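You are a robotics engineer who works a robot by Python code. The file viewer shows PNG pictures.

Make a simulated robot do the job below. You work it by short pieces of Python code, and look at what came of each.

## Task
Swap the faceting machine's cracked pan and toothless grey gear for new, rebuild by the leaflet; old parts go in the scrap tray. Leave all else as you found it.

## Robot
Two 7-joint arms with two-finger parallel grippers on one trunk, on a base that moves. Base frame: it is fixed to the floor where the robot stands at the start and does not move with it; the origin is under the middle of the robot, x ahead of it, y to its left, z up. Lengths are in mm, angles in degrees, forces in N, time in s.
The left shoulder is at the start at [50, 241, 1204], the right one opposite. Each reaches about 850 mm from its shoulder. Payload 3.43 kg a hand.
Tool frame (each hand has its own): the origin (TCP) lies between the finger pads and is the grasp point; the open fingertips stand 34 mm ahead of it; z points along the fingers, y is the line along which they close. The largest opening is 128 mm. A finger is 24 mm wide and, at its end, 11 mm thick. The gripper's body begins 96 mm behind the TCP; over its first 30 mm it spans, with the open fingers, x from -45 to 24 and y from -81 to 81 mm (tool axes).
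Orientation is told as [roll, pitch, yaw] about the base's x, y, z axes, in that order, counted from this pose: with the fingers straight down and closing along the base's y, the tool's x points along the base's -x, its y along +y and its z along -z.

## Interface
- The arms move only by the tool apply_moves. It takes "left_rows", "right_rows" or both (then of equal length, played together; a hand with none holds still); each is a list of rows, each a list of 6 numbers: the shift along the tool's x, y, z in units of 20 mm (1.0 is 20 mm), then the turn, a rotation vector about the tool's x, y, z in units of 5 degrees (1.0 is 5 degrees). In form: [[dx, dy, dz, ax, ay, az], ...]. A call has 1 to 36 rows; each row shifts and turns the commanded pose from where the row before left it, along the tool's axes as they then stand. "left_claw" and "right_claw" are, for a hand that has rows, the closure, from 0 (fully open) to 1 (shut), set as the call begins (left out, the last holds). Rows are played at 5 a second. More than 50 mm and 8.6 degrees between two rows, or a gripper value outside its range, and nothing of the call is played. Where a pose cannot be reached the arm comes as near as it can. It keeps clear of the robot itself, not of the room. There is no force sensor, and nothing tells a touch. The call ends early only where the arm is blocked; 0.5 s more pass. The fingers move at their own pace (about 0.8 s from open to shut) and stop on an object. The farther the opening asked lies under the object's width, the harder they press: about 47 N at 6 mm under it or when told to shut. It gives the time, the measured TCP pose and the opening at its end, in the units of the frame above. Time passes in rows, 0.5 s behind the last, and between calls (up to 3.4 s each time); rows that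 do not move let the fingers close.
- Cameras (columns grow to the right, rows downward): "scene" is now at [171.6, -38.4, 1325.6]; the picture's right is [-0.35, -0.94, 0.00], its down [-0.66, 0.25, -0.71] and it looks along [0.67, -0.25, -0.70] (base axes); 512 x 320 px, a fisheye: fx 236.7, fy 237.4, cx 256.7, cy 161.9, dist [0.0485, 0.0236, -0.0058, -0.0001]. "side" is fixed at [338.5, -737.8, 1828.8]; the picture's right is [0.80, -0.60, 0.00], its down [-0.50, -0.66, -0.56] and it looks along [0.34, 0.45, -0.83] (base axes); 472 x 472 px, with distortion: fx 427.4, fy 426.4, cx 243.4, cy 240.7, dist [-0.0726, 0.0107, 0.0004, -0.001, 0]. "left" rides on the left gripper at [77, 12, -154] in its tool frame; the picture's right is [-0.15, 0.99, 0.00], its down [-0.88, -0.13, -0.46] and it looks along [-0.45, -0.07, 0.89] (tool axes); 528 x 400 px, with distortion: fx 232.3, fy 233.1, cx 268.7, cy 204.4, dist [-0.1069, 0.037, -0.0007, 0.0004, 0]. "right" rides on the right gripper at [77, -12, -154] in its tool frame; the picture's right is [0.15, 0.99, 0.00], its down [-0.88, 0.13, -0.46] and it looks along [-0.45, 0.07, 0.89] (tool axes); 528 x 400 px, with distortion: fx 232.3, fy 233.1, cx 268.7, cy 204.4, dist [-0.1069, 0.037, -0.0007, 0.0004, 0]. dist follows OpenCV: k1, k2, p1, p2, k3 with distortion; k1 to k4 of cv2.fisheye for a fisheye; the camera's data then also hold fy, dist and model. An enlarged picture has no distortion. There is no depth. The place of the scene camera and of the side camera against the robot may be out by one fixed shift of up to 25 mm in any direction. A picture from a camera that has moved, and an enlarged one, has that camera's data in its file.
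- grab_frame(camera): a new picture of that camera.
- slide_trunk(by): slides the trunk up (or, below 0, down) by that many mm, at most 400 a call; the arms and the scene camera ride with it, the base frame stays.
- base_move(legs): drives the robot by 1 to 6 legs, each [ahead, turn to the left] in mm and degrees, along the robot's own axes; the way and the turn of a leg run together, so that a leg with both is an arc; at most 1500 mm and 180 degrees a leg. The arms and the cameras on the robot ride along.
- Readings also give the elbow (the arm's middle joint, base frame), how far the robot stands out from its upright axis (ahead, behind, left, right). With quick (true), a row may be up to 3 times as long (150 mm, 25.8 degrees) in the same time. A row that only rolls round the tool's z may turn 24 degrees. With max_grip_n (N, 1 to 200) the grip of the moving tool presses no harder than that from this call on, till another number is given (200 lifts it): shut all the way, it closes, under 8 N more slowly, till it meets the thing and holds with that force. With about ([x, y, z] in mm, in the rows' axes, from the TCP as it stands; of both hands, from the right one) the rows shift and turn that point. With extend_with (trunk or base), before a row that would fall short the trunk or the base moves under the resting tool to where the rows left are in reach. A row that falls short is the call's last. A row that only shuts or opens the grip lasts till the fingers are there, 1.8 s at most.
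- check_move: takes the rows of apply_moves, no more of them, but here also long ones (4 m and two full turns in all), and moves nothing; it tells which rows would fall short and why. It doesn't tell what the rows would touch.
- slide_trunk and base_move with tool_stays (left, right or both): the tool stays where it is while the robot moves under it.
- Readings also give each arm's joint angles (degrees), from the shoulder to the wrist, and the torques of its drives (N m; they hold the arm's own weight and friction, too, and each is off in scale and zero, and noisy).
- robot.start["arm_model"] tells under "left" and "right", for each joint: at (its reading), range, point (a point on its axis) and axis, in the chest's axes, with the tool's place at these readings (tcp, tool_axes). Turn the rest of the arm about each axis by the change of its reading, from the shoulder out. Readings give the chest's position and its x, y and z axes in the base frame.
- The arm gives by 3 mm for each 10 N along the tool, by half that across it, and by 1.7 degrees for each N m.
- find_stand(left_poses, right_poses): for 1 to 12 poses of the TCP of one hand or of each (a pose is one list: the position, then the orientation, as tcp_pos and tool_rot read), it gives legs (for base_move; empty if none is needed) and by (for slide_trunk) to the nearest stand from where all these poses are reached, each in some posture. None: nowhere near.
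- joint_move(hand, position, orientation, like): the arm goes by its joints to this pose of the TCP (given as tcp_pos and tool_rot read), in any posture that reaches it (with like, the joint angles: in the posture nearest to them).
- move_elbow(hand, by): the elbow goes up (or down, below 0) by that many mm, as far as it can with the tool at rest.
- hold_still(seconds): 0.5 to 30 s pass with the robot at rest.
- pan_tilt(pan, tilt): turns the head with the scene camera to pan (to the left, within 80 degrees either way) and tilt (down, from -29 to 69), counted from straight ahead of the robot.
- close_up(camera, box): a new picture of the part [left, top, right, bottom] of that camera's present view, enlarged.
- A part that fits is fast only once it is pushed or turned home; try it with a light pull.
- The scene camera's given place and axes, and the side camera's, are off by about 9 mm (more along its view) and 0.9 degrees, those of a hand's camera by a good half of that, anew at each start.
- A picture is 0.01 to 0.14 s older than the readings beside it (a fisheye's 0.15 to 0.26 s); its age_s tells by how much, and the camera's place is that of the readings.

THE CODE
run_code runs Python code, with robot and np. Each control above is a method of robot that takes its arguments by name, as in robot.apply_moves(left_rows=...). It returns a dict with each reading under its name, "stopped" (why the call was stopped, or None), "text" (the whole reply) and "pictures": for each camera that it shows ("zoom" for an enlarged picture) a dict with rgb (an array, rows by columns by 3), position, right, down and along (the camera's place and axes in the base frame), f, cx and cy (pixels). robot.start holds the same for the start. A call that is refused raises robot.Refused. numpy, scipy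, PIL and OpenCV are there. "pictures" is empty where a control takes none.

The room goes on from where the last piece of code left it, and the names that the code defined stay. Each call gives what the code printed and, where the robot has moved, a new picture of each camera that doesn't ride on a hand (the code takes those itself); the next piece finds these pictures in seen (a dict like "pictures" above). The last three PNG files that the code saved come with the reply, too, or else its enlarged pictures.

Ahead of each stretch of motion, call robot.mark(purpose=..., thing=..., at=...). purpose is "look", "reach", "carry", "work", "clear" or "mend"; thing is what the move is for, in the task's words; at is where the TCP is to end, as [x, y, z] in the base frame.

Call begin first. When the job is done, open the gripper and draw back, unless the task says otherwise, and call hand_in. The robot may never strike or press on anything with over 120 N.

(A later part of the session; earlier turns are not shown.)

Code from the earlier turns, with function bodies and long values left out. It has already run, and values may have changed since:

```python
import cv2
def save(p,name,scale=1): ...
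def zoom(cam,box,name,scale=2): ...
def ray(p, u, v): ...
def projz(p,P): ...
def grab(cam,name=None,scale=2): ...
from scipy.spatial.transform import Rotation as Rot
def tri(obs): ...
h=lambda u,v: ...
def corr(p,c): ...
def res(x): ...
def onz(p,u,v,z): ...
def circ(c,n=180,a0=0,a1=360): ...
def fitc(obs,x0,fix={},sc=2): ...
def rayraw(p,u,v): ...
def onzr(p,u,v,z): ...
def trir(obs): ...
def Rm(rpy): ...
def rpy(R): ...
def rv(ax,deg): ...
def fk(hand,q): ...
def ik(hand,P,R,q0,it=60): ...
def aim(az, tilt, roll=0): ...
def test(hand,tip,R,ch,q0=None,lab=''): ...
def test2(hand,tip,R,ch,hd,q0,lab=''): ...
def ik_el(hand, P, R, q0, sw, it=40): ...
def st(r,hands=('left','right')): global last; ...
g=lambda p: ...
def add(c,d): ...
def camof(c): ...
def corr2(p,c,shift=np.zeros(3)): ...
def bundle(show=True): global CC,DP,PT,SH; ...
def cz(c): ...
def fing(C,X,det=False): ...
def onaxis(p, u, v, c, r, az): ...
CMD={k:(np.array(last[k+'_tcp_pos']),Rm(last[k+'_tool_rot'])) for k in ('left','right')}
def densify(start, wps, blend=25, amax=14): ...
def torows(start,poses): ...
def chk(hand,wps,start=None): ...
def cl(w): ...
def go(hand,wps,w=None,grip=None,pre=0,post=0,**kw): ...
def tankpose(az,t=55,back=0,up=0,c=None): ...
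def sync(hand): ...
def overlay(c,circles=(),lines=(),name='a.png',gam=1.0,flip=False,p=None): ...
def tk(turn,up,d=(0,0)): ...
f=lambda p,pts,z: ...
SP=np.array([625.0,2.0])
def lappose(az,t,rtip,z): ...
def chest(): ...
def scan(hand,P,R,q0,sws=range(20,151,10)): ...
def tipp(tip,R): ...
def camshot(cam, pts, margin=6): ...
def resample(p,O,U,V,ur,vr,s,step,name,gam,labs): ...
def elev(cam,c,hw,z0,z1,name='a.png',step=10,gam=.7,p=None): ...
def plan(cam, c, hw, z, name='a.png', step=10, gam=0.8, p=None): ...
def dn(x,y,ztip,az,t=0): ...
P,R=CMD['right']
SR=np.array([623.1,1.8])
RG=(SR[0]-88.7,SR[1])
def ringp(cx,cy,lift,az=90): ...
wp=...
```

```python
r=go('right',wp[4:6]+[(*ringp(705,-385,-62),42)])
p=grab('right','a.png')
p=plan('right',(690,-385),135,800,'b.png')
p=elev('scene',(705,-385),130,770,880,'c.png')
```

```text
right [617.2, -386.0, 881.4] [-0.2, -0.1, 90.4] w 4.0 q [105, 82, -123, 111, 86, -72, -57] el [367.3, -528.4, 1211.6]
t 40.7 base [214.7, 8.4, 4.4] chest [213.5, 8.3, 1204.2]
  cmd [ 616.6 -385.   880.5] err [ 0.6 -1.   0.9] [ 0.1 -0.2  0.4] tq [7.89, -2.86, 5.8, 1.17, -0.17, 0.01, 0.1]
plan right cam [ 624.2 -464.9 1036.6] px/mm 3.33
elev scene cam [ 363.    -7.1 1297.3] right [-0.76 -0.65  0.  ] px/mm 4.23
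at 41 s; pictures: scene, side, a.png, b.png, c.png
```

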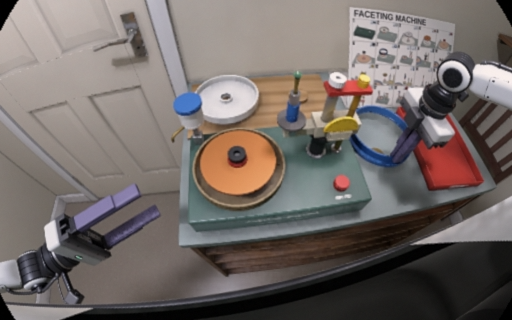

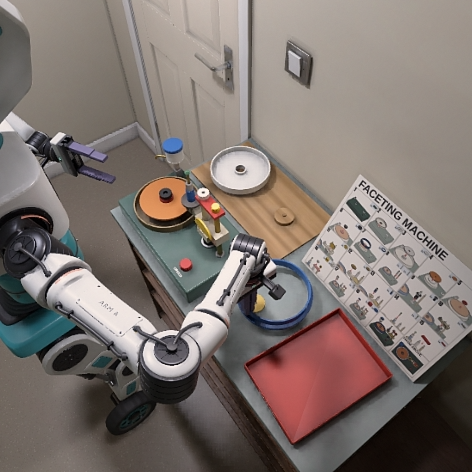

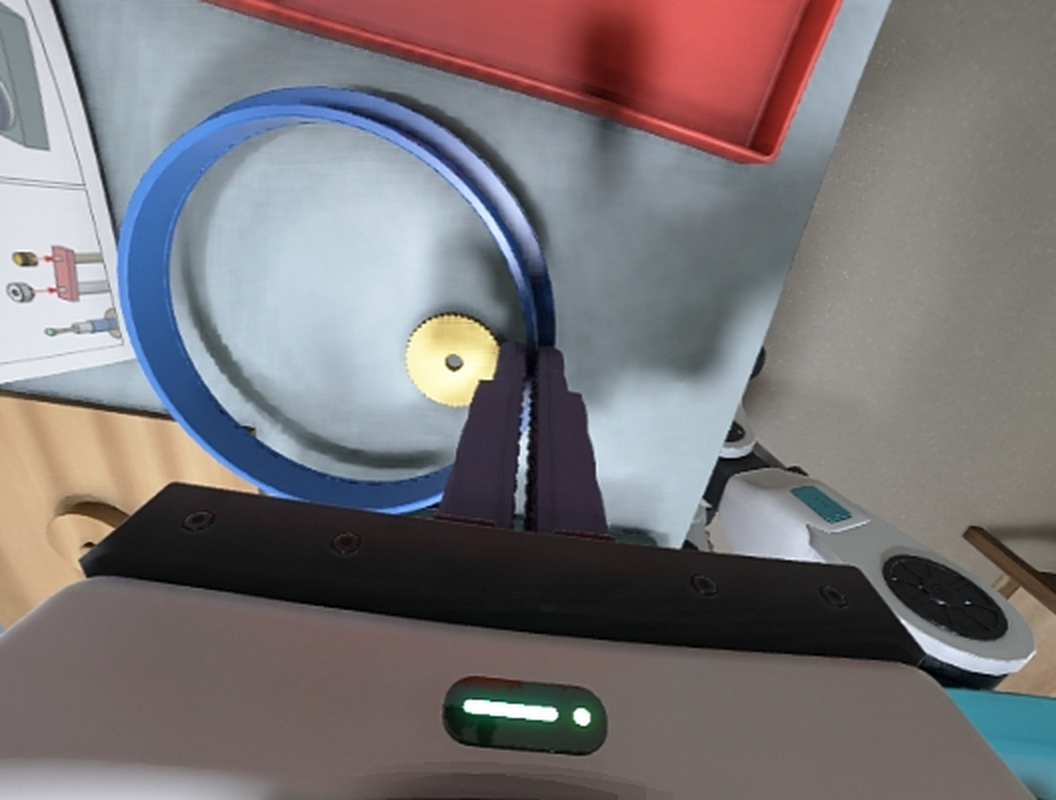

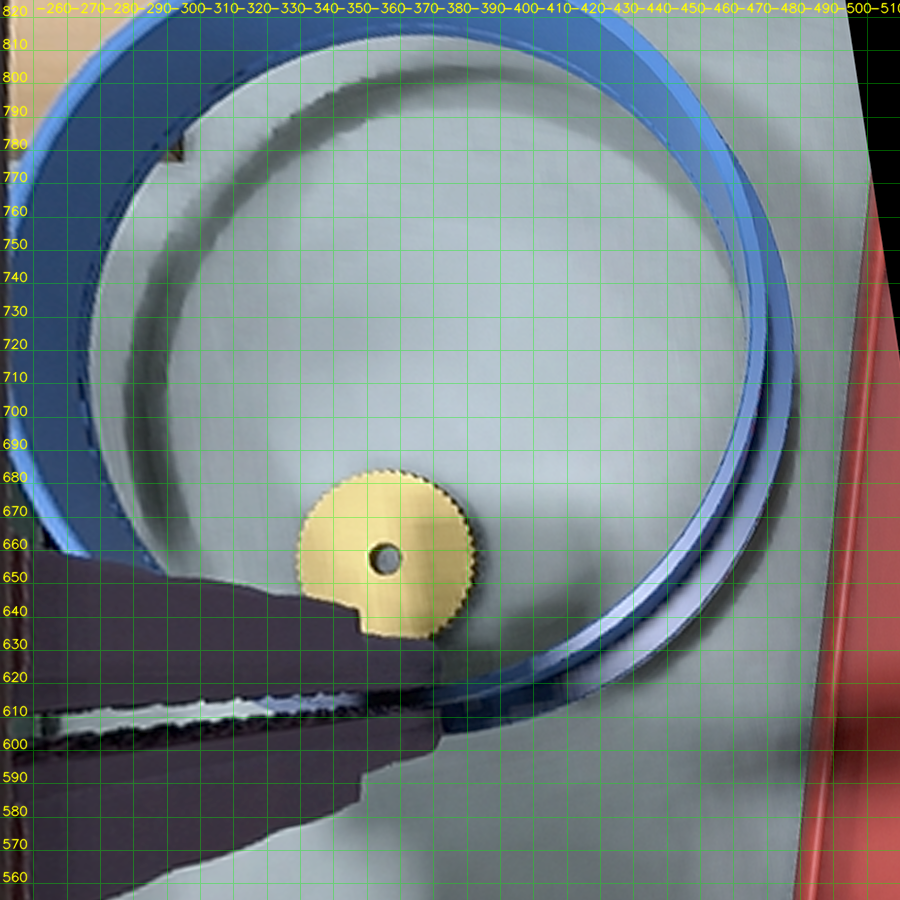

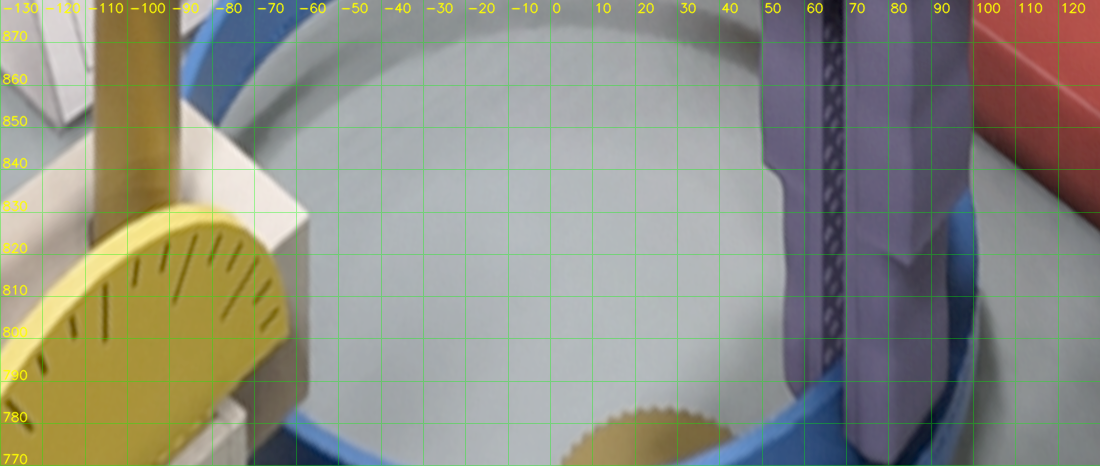

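```python
r=go('right',[(*ringp(705,-385,-83.5),9)])
RPARK=CMD['right']
ring_park_pic=camshot('right',circ((705,-385,835,100),12))
SR=np.array([624.5,2.0])
AN=55
robot.mark(purpose='clear',thing='splash ring',at=dn(616.6,-385,870,90)[0].round(1).tolist())
r=go('right',[(*dn(616.6,-385,850,90),18)],w=18,pre=2)
ring_park_pic2=camshot('right',circ((705,-385,835,100),12))
robot.mark(purpose='reach',thing='black lap nut',at=dn(*SR,919,AN)[0].round(1).tolist())
r=go('right',[(*dn(590,-365,940,85),42,40),(*dn(545,-250,960,70),42,50),(*dn(555,-70,960,AN),42,40),(*dn(*SR,955,AN),34,14),(*dn(*SR,940,AN),14)],w=52)
p=elev('left',SP,60,880,980,'a.png',step=5)
p=plan('right',SR,40,929,'b.png',step=5)
p=plan('scene',SR,40,929,'c.png',step=5)
```

```text
right [617.0, -384.8, 860.6] [-0.4, -0.1, 90.4] w 4.0 q [102, 80, -124, 110, 84, -68, -56] el [374.6, -527.0, 1205.5]
t 41.6 base [214.7, 8.4, 4.4] chest [213.6, 8.3, 1204.2]
  cmd [ 616.6 -385.   859. ] err [0.4 0.2 1.6] [ 0.1 -0.4  0.4] tq [7.87, -2.68, 5.64, 0.61, -0.14, 0.09, 0.0]
right [617.3, -384.6, 885.8] [-0.4, -0.2, 90.3] w 17.9 q [105, 82, -122, 111, 86, -73, -57] el [369.6, -527.3, 1209.3]
t 43.4 base [214.7, 8.4, 4.4] chest [213.5, 8.4, 1204.2]
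  cmd [ 616.6 -385.   884. ] err [0.7 0.4 1.8] [ 0.2 -0.4  0.3] tq [6.9, -3.19, 5.53, 0.73, -0.02, -0.08, 0.01]
right [623.7, 2.0, 973.8] [-0.2, -0.1, 55.3] w 51.8 q [105, 19, -106, 103, 102, -77, 30] el [576.2, -286.3, 1276.1]
t 47.0 base [214.7, 8.4, 4.4] chest [213.8, 7.9, 1204.3]
  cmd [624.5   2.  974. ] err [-0.8  0.  -0.2] [-0.03 -0.22  0.3 ] tq [11.88, 0.74, 5.52, -0.55, -0.14, 0.03, 0.1]
elev left cam [386.5 284.5 926.2] right [-0.77 -0.64  0.  ] px/mm 9.0
plan right cam [ 583.3  -66.5 1129.6] px/mm 11.25
plan scene cam [ 363.    -7.1 1296.1] px/mm 11.25
at 47 s; pictures: scene, side, a.png, b.png, c.png
```

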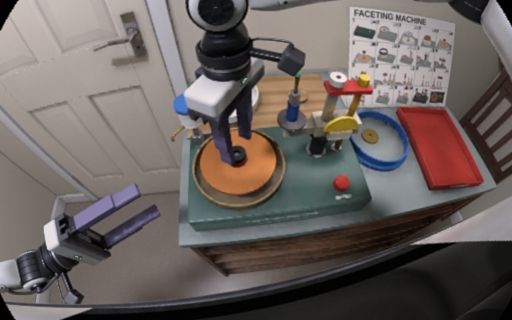

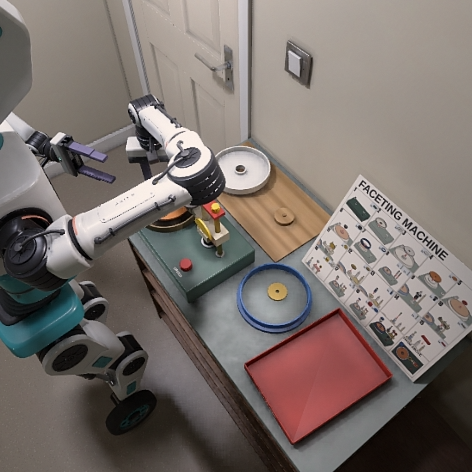

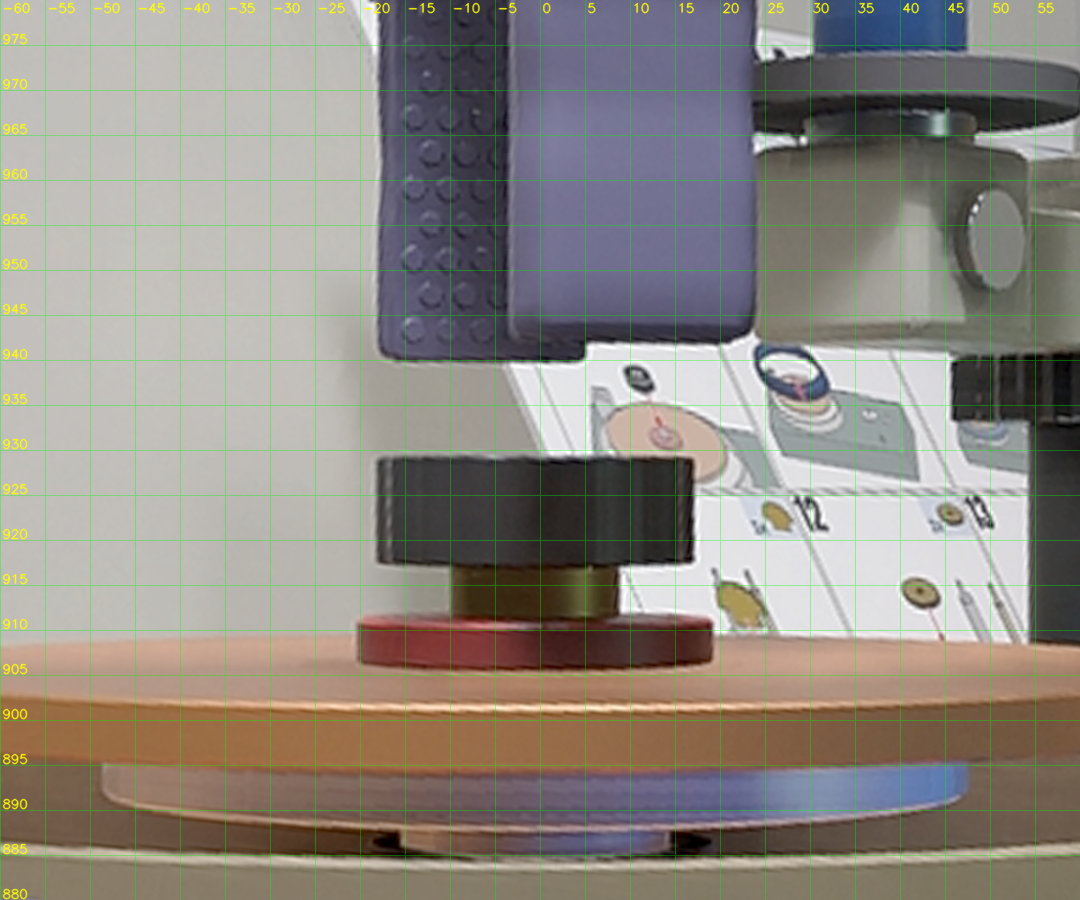

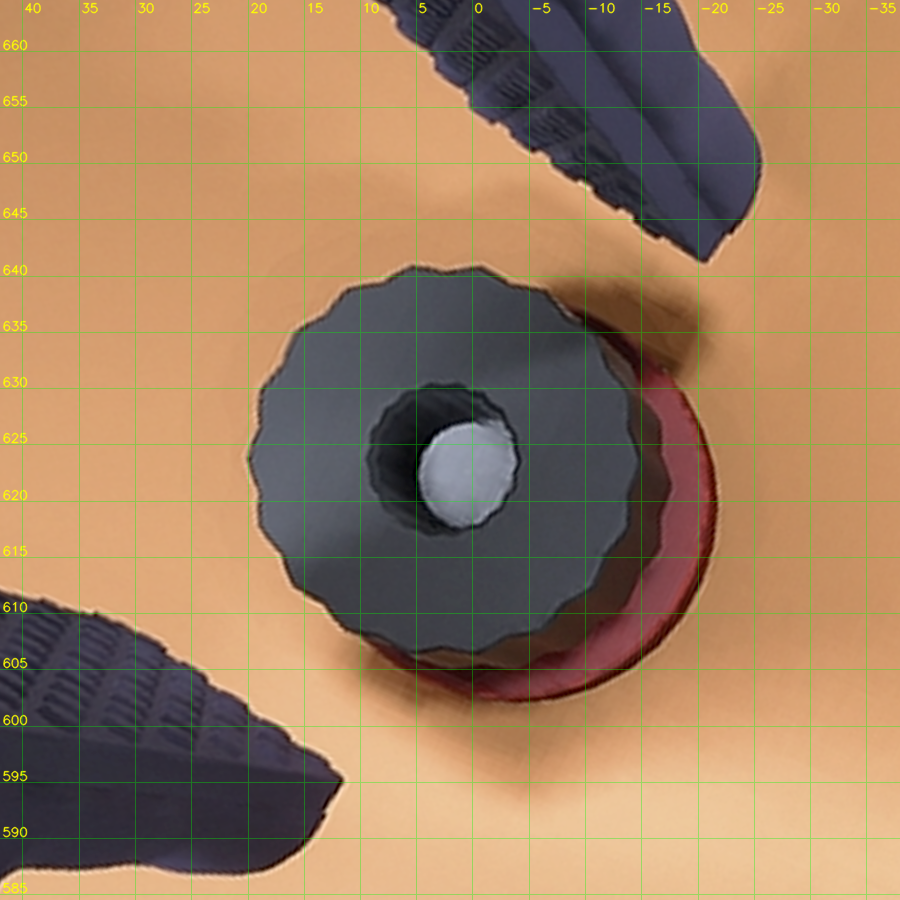

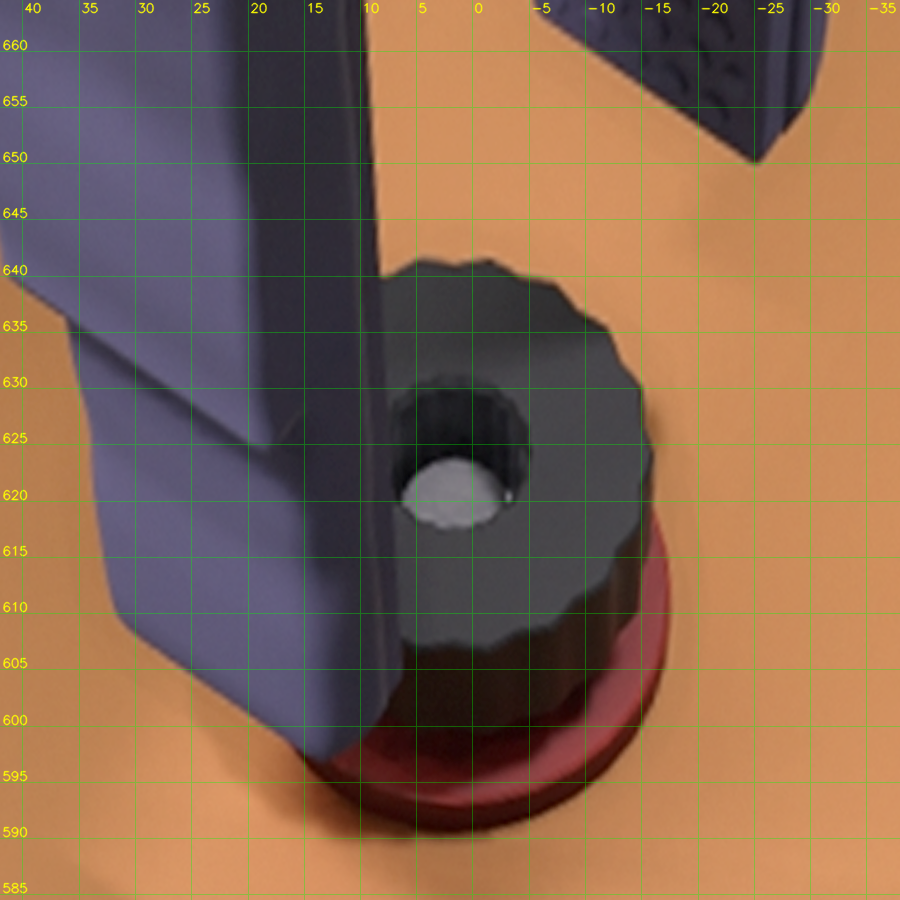

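```python
SN=np.array([625.1,2.8])
r=go('right',[(*dn(*SN,917,AN),10)])
r=go('right',[],w=0,post=1)
nut_home=CMD['right']
p=elev('left',SP,60,880,980,'a.png',step=5)
nut_pic=plan('right',SR,40,929,'c.png',step=5)
robot.mark(purpose='work',thing='black lap nut',at=dn(*SN,922,AN)[0].round(1).tolist())
r=go('right',[(*dn(*SN,922,AN),3)])
p=elev('left',SP,60,880,980,'b.png',step=5)
```

```text
right [624.4, 2.4, 951.4] [-0.2, -0.2, 55.2] w 51.8 q [103, 19, -107, 103, 99, -75, 31] el [584.9, -284.5, 1261.8]
t 48.0 base [214.7, 8.4, 4.4] chest [213.7, 7.9, 1204.3]
  cmd [625.1   2.8 951. ] err [-0.7 -0.4  0.4] [ 0.05 -0.28  0.2 ] tq [12.05, -0.44, 5.47, -0.36, -0.1, 0.05, 0.01]
right [624.4, 2.6, 951.4] [-0.2, -0.2, 55.2] w 34.1 q [103, 19, -107, 103, 99, -75, 31] el [584.9, -284.5, 1261.8]
t 48.7 base [214.7, 8.4, 4.4] chest [213.8, 7.9, 1204.3]
  cmd [625.1   2.8 951. ] err [-0.7 -0.2  0.4] [ 0.05 -0.28  0.2 ] tq [12.43, 0.41, 5.99, -0.41, -0.15, -0.03, 0.02]
elev left cam [386.4 284.5 926.1] right [-0.77 -0.64  0.  ] px/mm 9.0
plan right cam [ 584.4  -64.5 1107.5] px/mm 11.25
right [624.4, 2.6, 951.4] [-0.2, -0.2, 55.2] w 34.1 q [103, 19, -107, 103, 99, -75, 31] el [580.9, -284.5, 1265.2]
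t 49.3 base [214.7, 8.4, 4.4] chest [215.0, 8.8, 1201.6]
  cmd [625.1   2.8 956. ] err [-0.7 -0.2 -4.6] [ 0.05 -0.28  0.2 ] tq [17.08, 1.74, 8.01, -0.29, 0.15, -0.93, 0.01]
elev left cam [387.  284.7 925.9] right [-0.77 -0.64  0.  ] px/mm 9.0
at 49 s; pictures: scene, side, a.png, c.png, b.png
```

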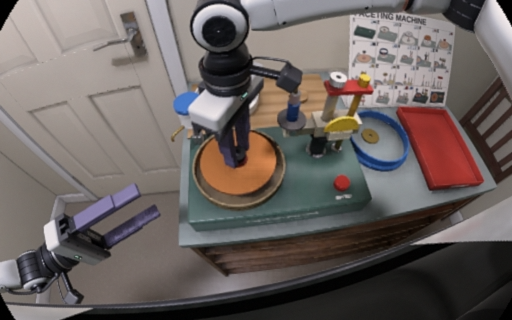

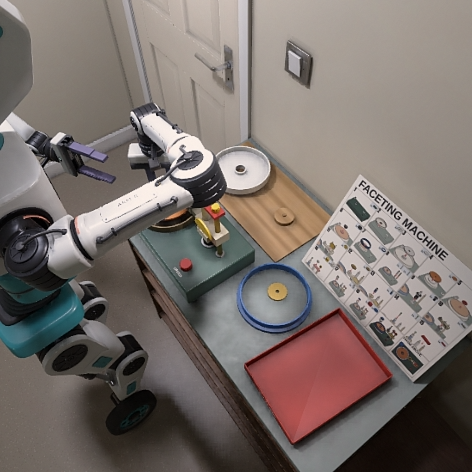

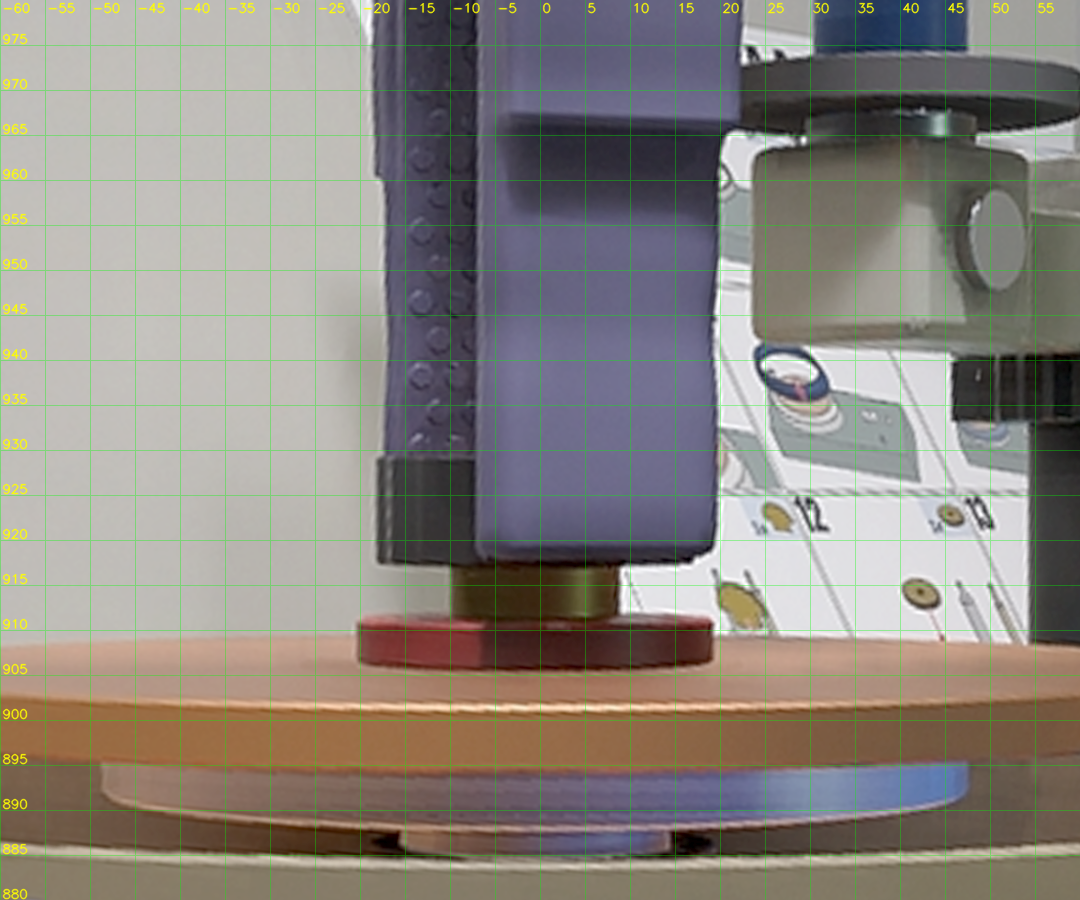

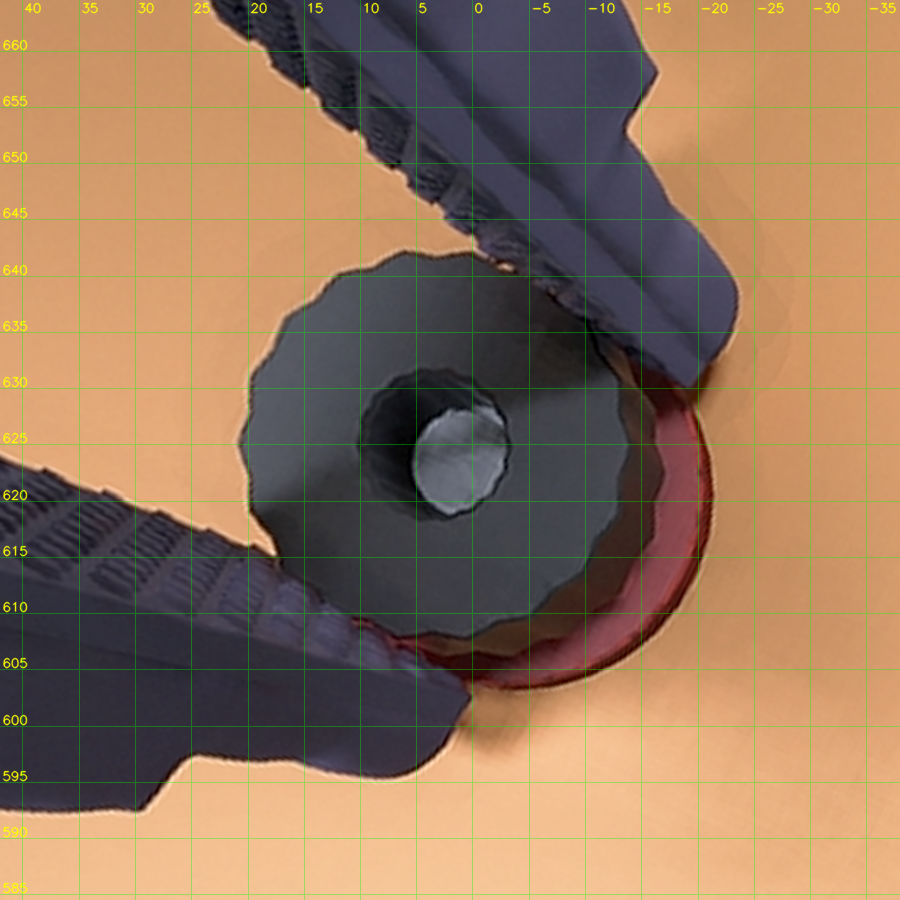

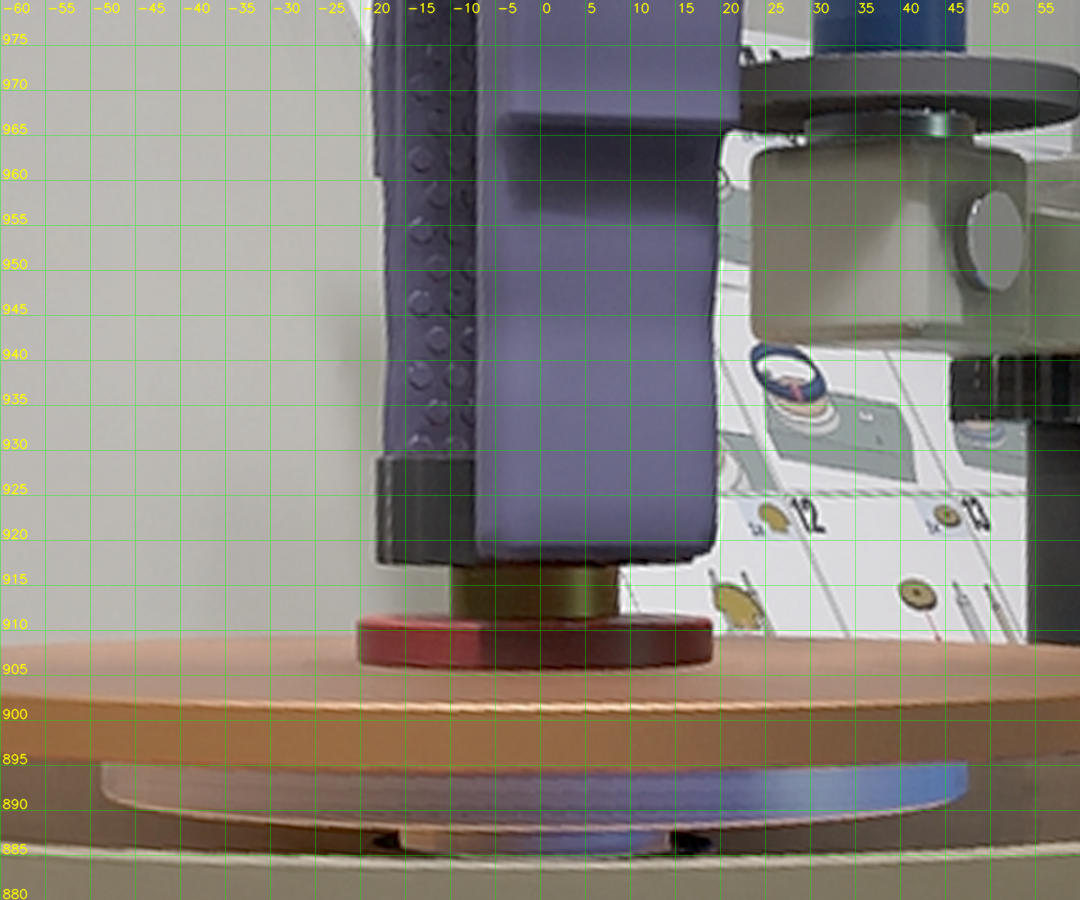

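```python
p=elev('left',(600,-40),150,960,1220,'a.png',step=20)
p=zoom('scene',[170,0,340,130],'b.png')
p=camshot('side',[[560,-120,1000],[700,60,1200],[560,60,1200],[700,-120,1000]]);save(p,'c.png',2)
```

```text
elev left cam [387.  284.7 925.9] right [-0.84 -0.55  0.  ] px/mm 3.46
at 49 s; pictures: a.png, b.png, c.png
```

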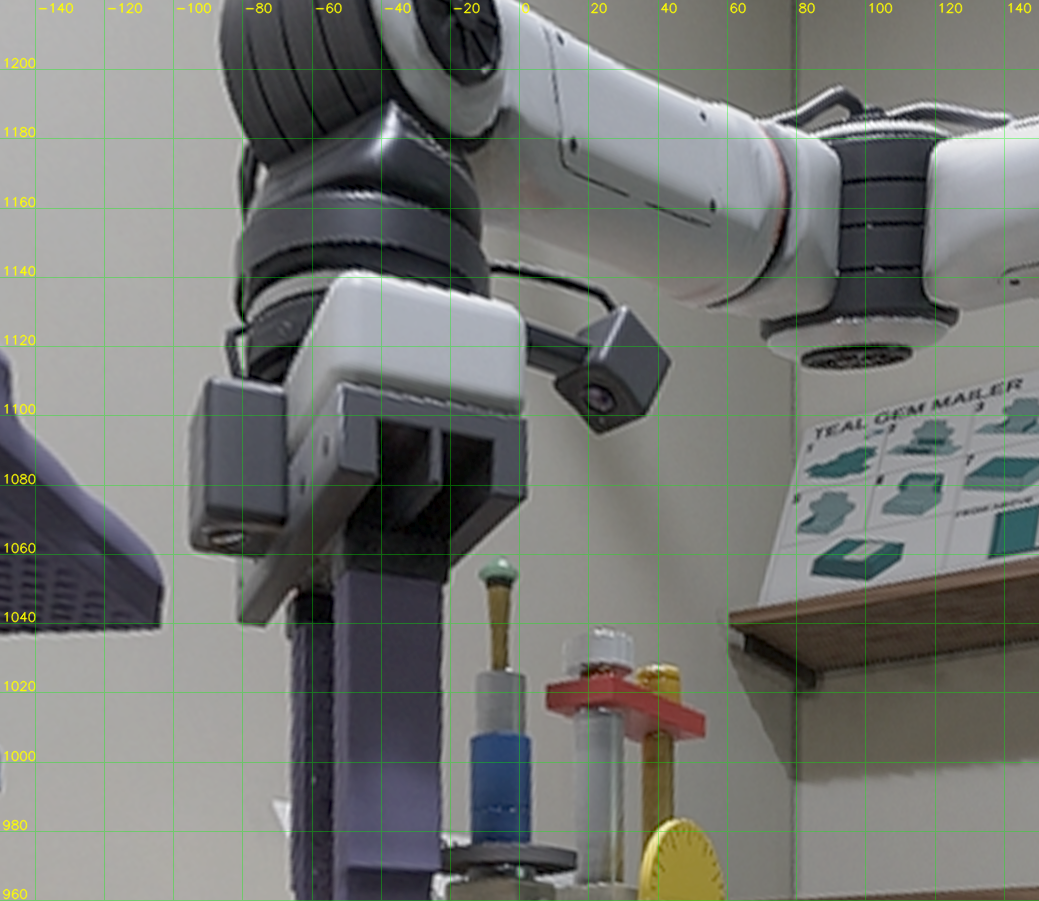

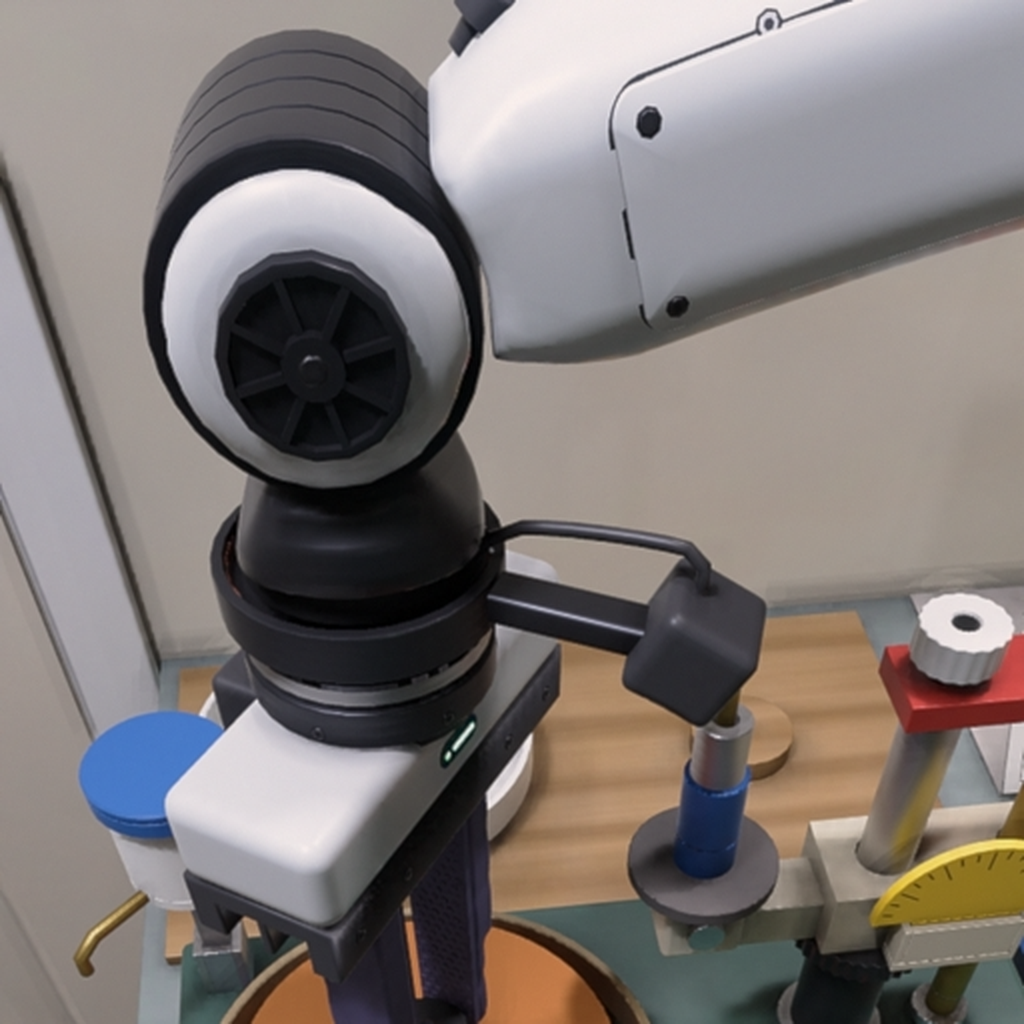

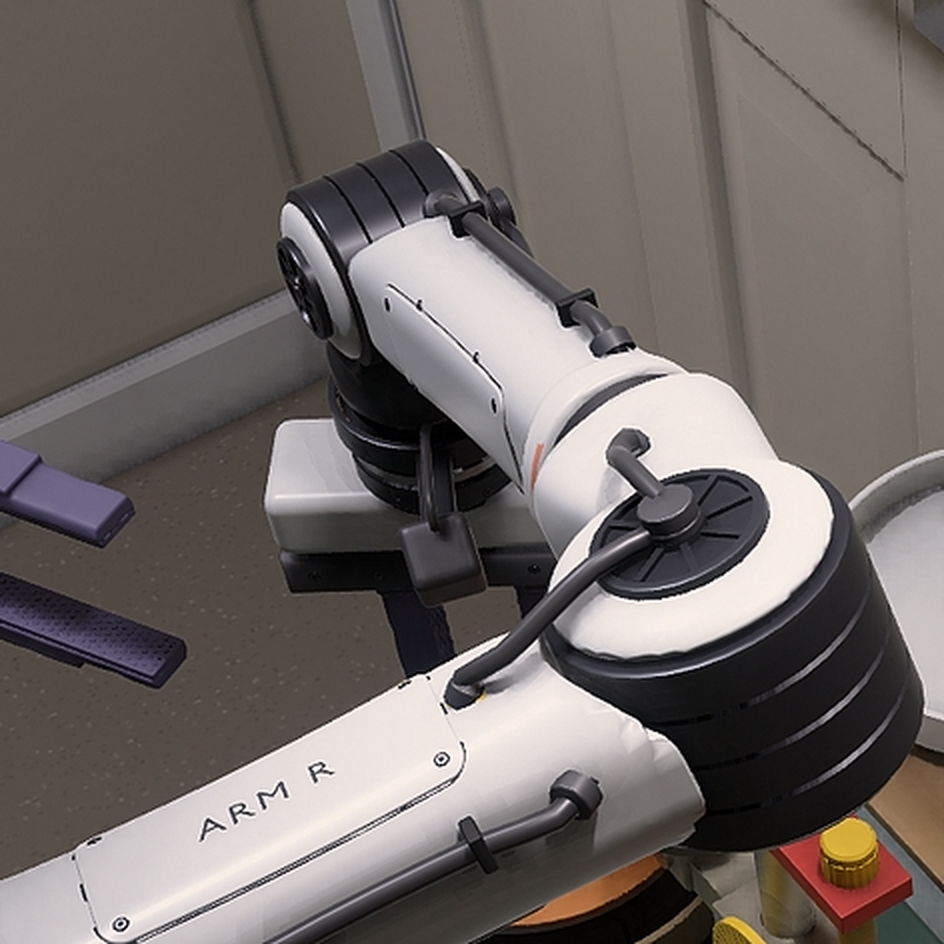

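```python
r=go('right',[(*dn(*SN,918.5,AN+10),20),(*dn(*SN,918.5,AN+45),30)])
p=elev('left',SP,40,890,950,'a.png',step=5)
p=plan('right',SR,40,929,'b.png',step=5)
```

```text
right [624.8, 2.4, 951.6] [-0.3, -0.3, 100.3] w 34.1 q [101, 19, -105, 103, 98, -76, -14] el [582.9, -290.7, 1253.7]
t 51.8 base [214.7, 8.4, 4.4] chest [214.0, 7.1, 1202.0]
  cmd [625.1   2.8 952.5] err [-0.3 -0.4 -0.9] [ 0.35 -0.24  0.3 ] tq [13.61, 0.19, 7.7, 0.21, 0.51, -0.06, -0.02]
elev left cam [387.1 284.5 926.2] right [-0.77 -0.64  0.  ] px/mm 13.75
plan right cam [ 644.4  -74.5 1107.5] px/mm 11.25
at 52 s; pictures: scene, side, a.png, b.png
```

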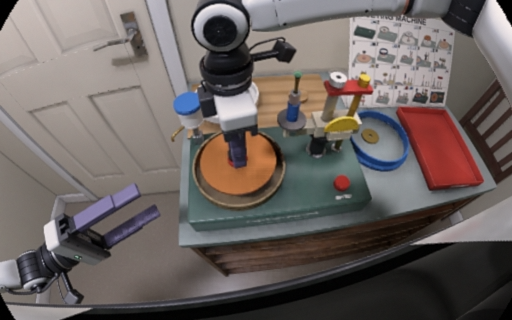

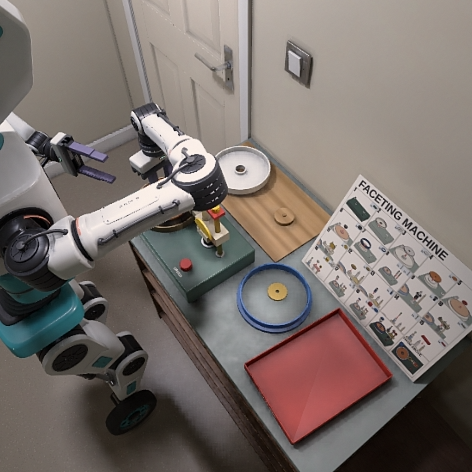

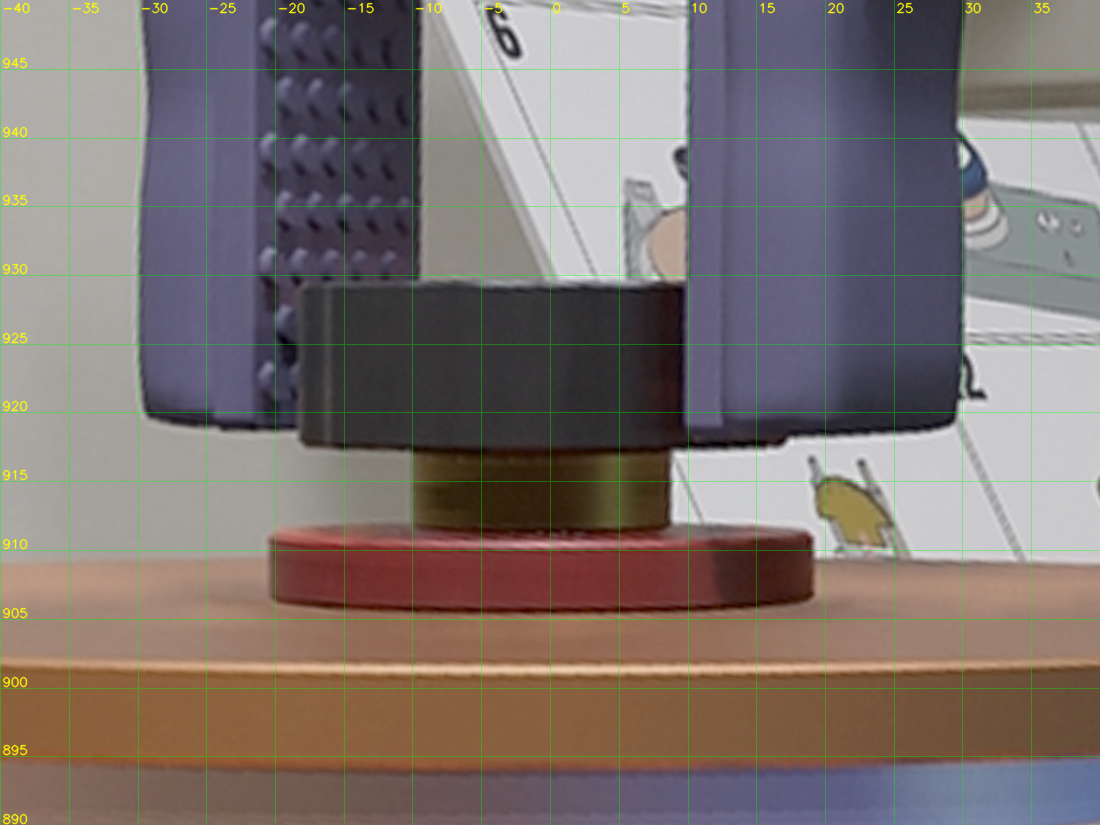

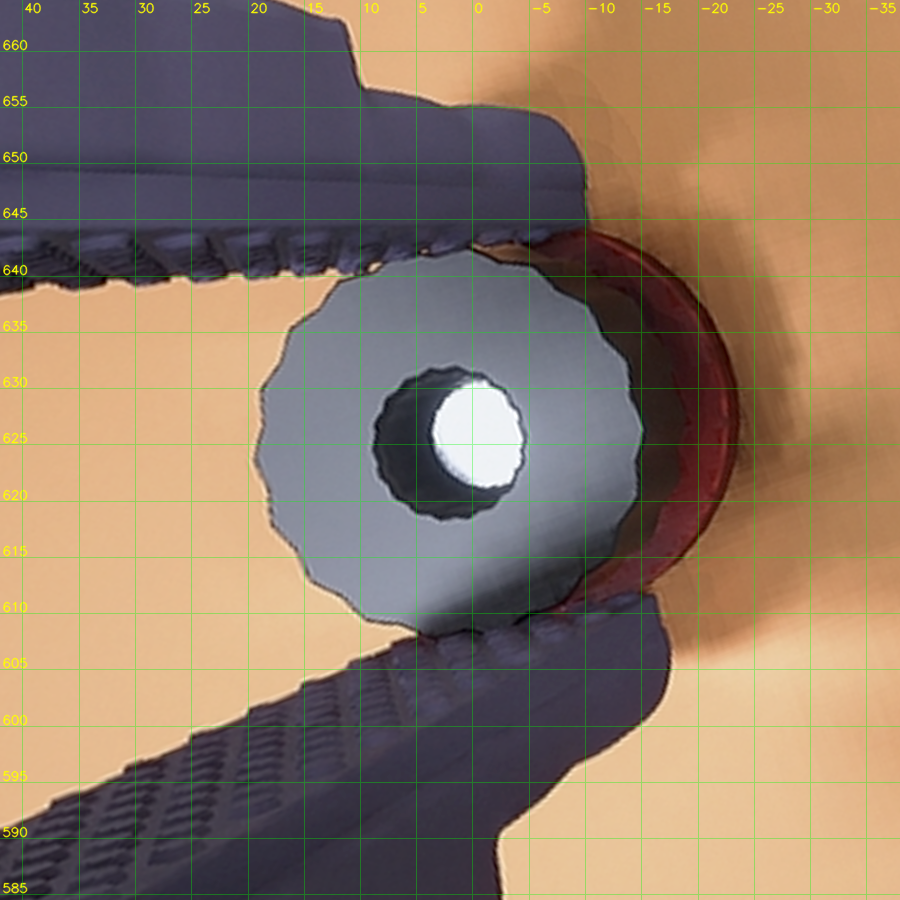

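```python
def stackprof(name='a.png',hw=40,z0=890,z1=950):
    p=elev('left',SP,hw,z0,z1,name,step=5)
    pos=p['position'];d=np.array([SP[0]-pos[0],SP[1]-pos[1],0]);d/=np.linalg.norm(d);U=np.cross(d,[0,0,1])
    return resample(p,np.array([SP[0],SP[1],0.]),U,np.array([0,0,1.]),(-hw,hw),(z1,z0),10,5,None,1,None).astype(float)
def edges(im,u0,u1,hw=40,z1=950,n=8):
    c=im[:,int((u0+hw)*10):int((u1+hw)*10)].mean(1);g=np.linalg.norm(np.gradient(cv2.GaussianBlur(c,(1,0),sigmaX=0.1,sigmaY=2),axis=0),axis=1)
    from scipy.signal import find_peaks
    pk,_=find_peaks(g,height=1.0,distance=8);pk=pk[np.argsort(-g[pk])[:n]];pk.sort()
    return [round(z1-(k+0.5*(g[k-1]-g[k+1])/(g[k-1]-2*g[k]+g[k+1]))/10,2) for k in pk]
s1=stackprof(None);print(edges(s1,-5,5))
def spin(hand,deg,dz=0,step=20):
    P,R=CMD[hand];n=int(np.ceil(abs(deg)/step))+1;w=np.r_[0.5,np.ones(n-2),0.5] if n>2 else np.ones(n);s=np.cumsum(w)/w.sum()
    poses=[(P+[0,0,dz*k],R@rv([0,0,1],-deg*k)) for k in s]
    rows=torows(CMD[hand],poses)
    for row in rows: row[0]=row[1]=row[3]=row[4]=0.0
    r=robot.apply_moves(**{hand+'_rows':rows});CMD[hand]=poses[-1];st(r,(hand,));print('  err',(np.array(r[hand+'_tcp_pos'])-CMD[hand][0]).round(1),'tq',r[hand+'_joint torques']);return r
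r=spin('right',135,dz=1.0,step=18)
s2=stackprof('a.png');print(edges(s2,-5,5))
```

```text
elev left cam [387.1 284.5 926.2] right [-0.77 -0.64  0.  ] px/mm 13.75
[np.float64(949.16), np.float64(945.86), np.float64(929.29), np.float64(917.52), np.float64(910.75), np.float64(905.37), np.float64(901.01), np.float64(894.11)]
right [625.8, 2.2, 952.9] [-0.1, 0.4, -124.5] w 34.1 q [97, 20, -101, 103, 94, -80, -149] el [583.3, -293.2, 1238.4]
t 53.9 base [214.7, 8.4, 4.4] chest [215.0, 9.1, 1205.0]
  err [ 0.7 -0.6 -0.6] tq [13.56, 0.63, 7.08, 0.52, 0.73, -1.04, 0.02]
elev left cam [386.9 284.7 925.7] right [-0.77 -0.64  0.  ] px/mm 13.75
[np.float64(920.46), np.float64(918.82), np.float64(917.52), np.float64(911.68), np.float64(905.35), np.float64(901.09), np.float64(894.19), np.float64(890.89)]
at 54 s; pictures: scene, side, a.png
```

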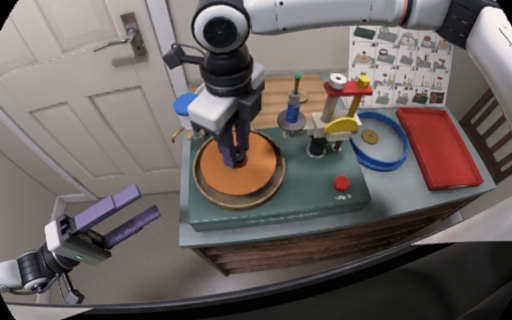

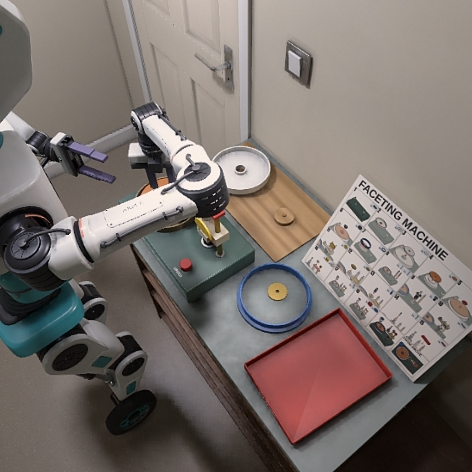

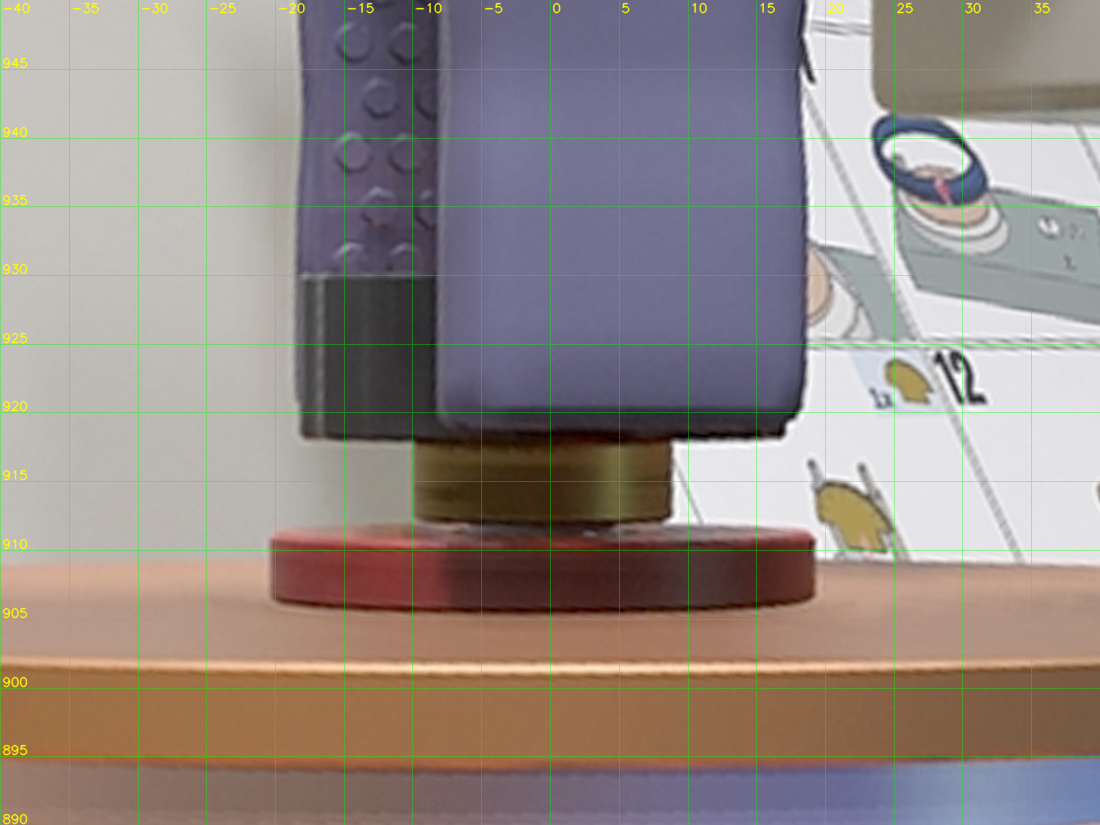

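```python
def spin(hand,deg,dz=0,step=22,w=None,dz0=0,grip=None):
    P,R=CMD[hand];n=int(np.ceil(abs(deg)/step))+1;ww=np.r_[0.5,np.ones(n-2),0.5] if n>2 else np.ones(n);s=np.cumsum(ww)/ww.sum()
    poses=([(P,R)] if w is not None else [])+[(P+[0,0,dz*k+dz0*min(1,3*k)],R@rv([0,0,1],-deg*k)) for k in s]
    rows=torows(CMD[hand],poses)
    for row in rows: row[0]=row[1]=row[3]=row[4]=0.0
    if w is not None: rows[0]=[0.0]*6
    a={hand+'_rows':rows}
    if w is not None: a[hand+'_claw']=cl(w)
    if grip is not None: a['max_grip_n']=grip
    r=robot.apply_moves(**a);CMD[hand]=poses[-1];st(r,(hand,));print('  cmd z',CMD[hand][0][2].round(1),'err',(np.array(r[hand+'_tcp_pos'])-CMD[hand][0]).round(1),'tq',r[hand+'_joint torques']);return r
TURN=180
r=spin('right',-310,dz=-1.5,w=48)
r=spin('right',310,dz=1.4,dz0=2.0,w=0);TURN+=310
s2=stackprof('a.png');print(edges(s2,-16,-12))
```

```text
right [624.0, 2.2, 953.1] [0.0, -0.2, -75.0] w 48.1 q [109, 16, -114, 103, 105, -68, 159] el [576.0, -274.7, 1292.3]
t 58.1 base [214.7, 8.4, 4.4] chest [214.3, 8.3, 1202.2]
  cmd z 952.0 err [-1.1 -0.6  1.1] tq [12.68, 0.11, 5.17, -1.03, -0.01, 0.08, 0.09]
right [623.8, 3.4, 955.7] [0.1, 0.1, -124.8] w 34.0 q [98, 20, -101, 103, 95, -81, -149] el [583.5, -289.7, 1235.9]
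t 62.3 base [214.7, 8.4, 4.4] chest [215.0, 7.7, 1201.1]
  cmd z 955.4 err [-1.3  0.6  0.3] tq [14.43, 0.05, 7.39, -0.54, -0.16, -0.27, 0.03]
elev left cam [386.7 284.4 926.1] right [-0.77 -0.64  0.  ] px/mm 13.75
[np.float64(934.27), np.float64(931.35), np.float64(919.5), np.float64(911.88), np.float64(910.41), np.float64(905.62), np.float64(901.1), np.float64(894.24)]
at 62 s; pictures: scene, side, a.png
```

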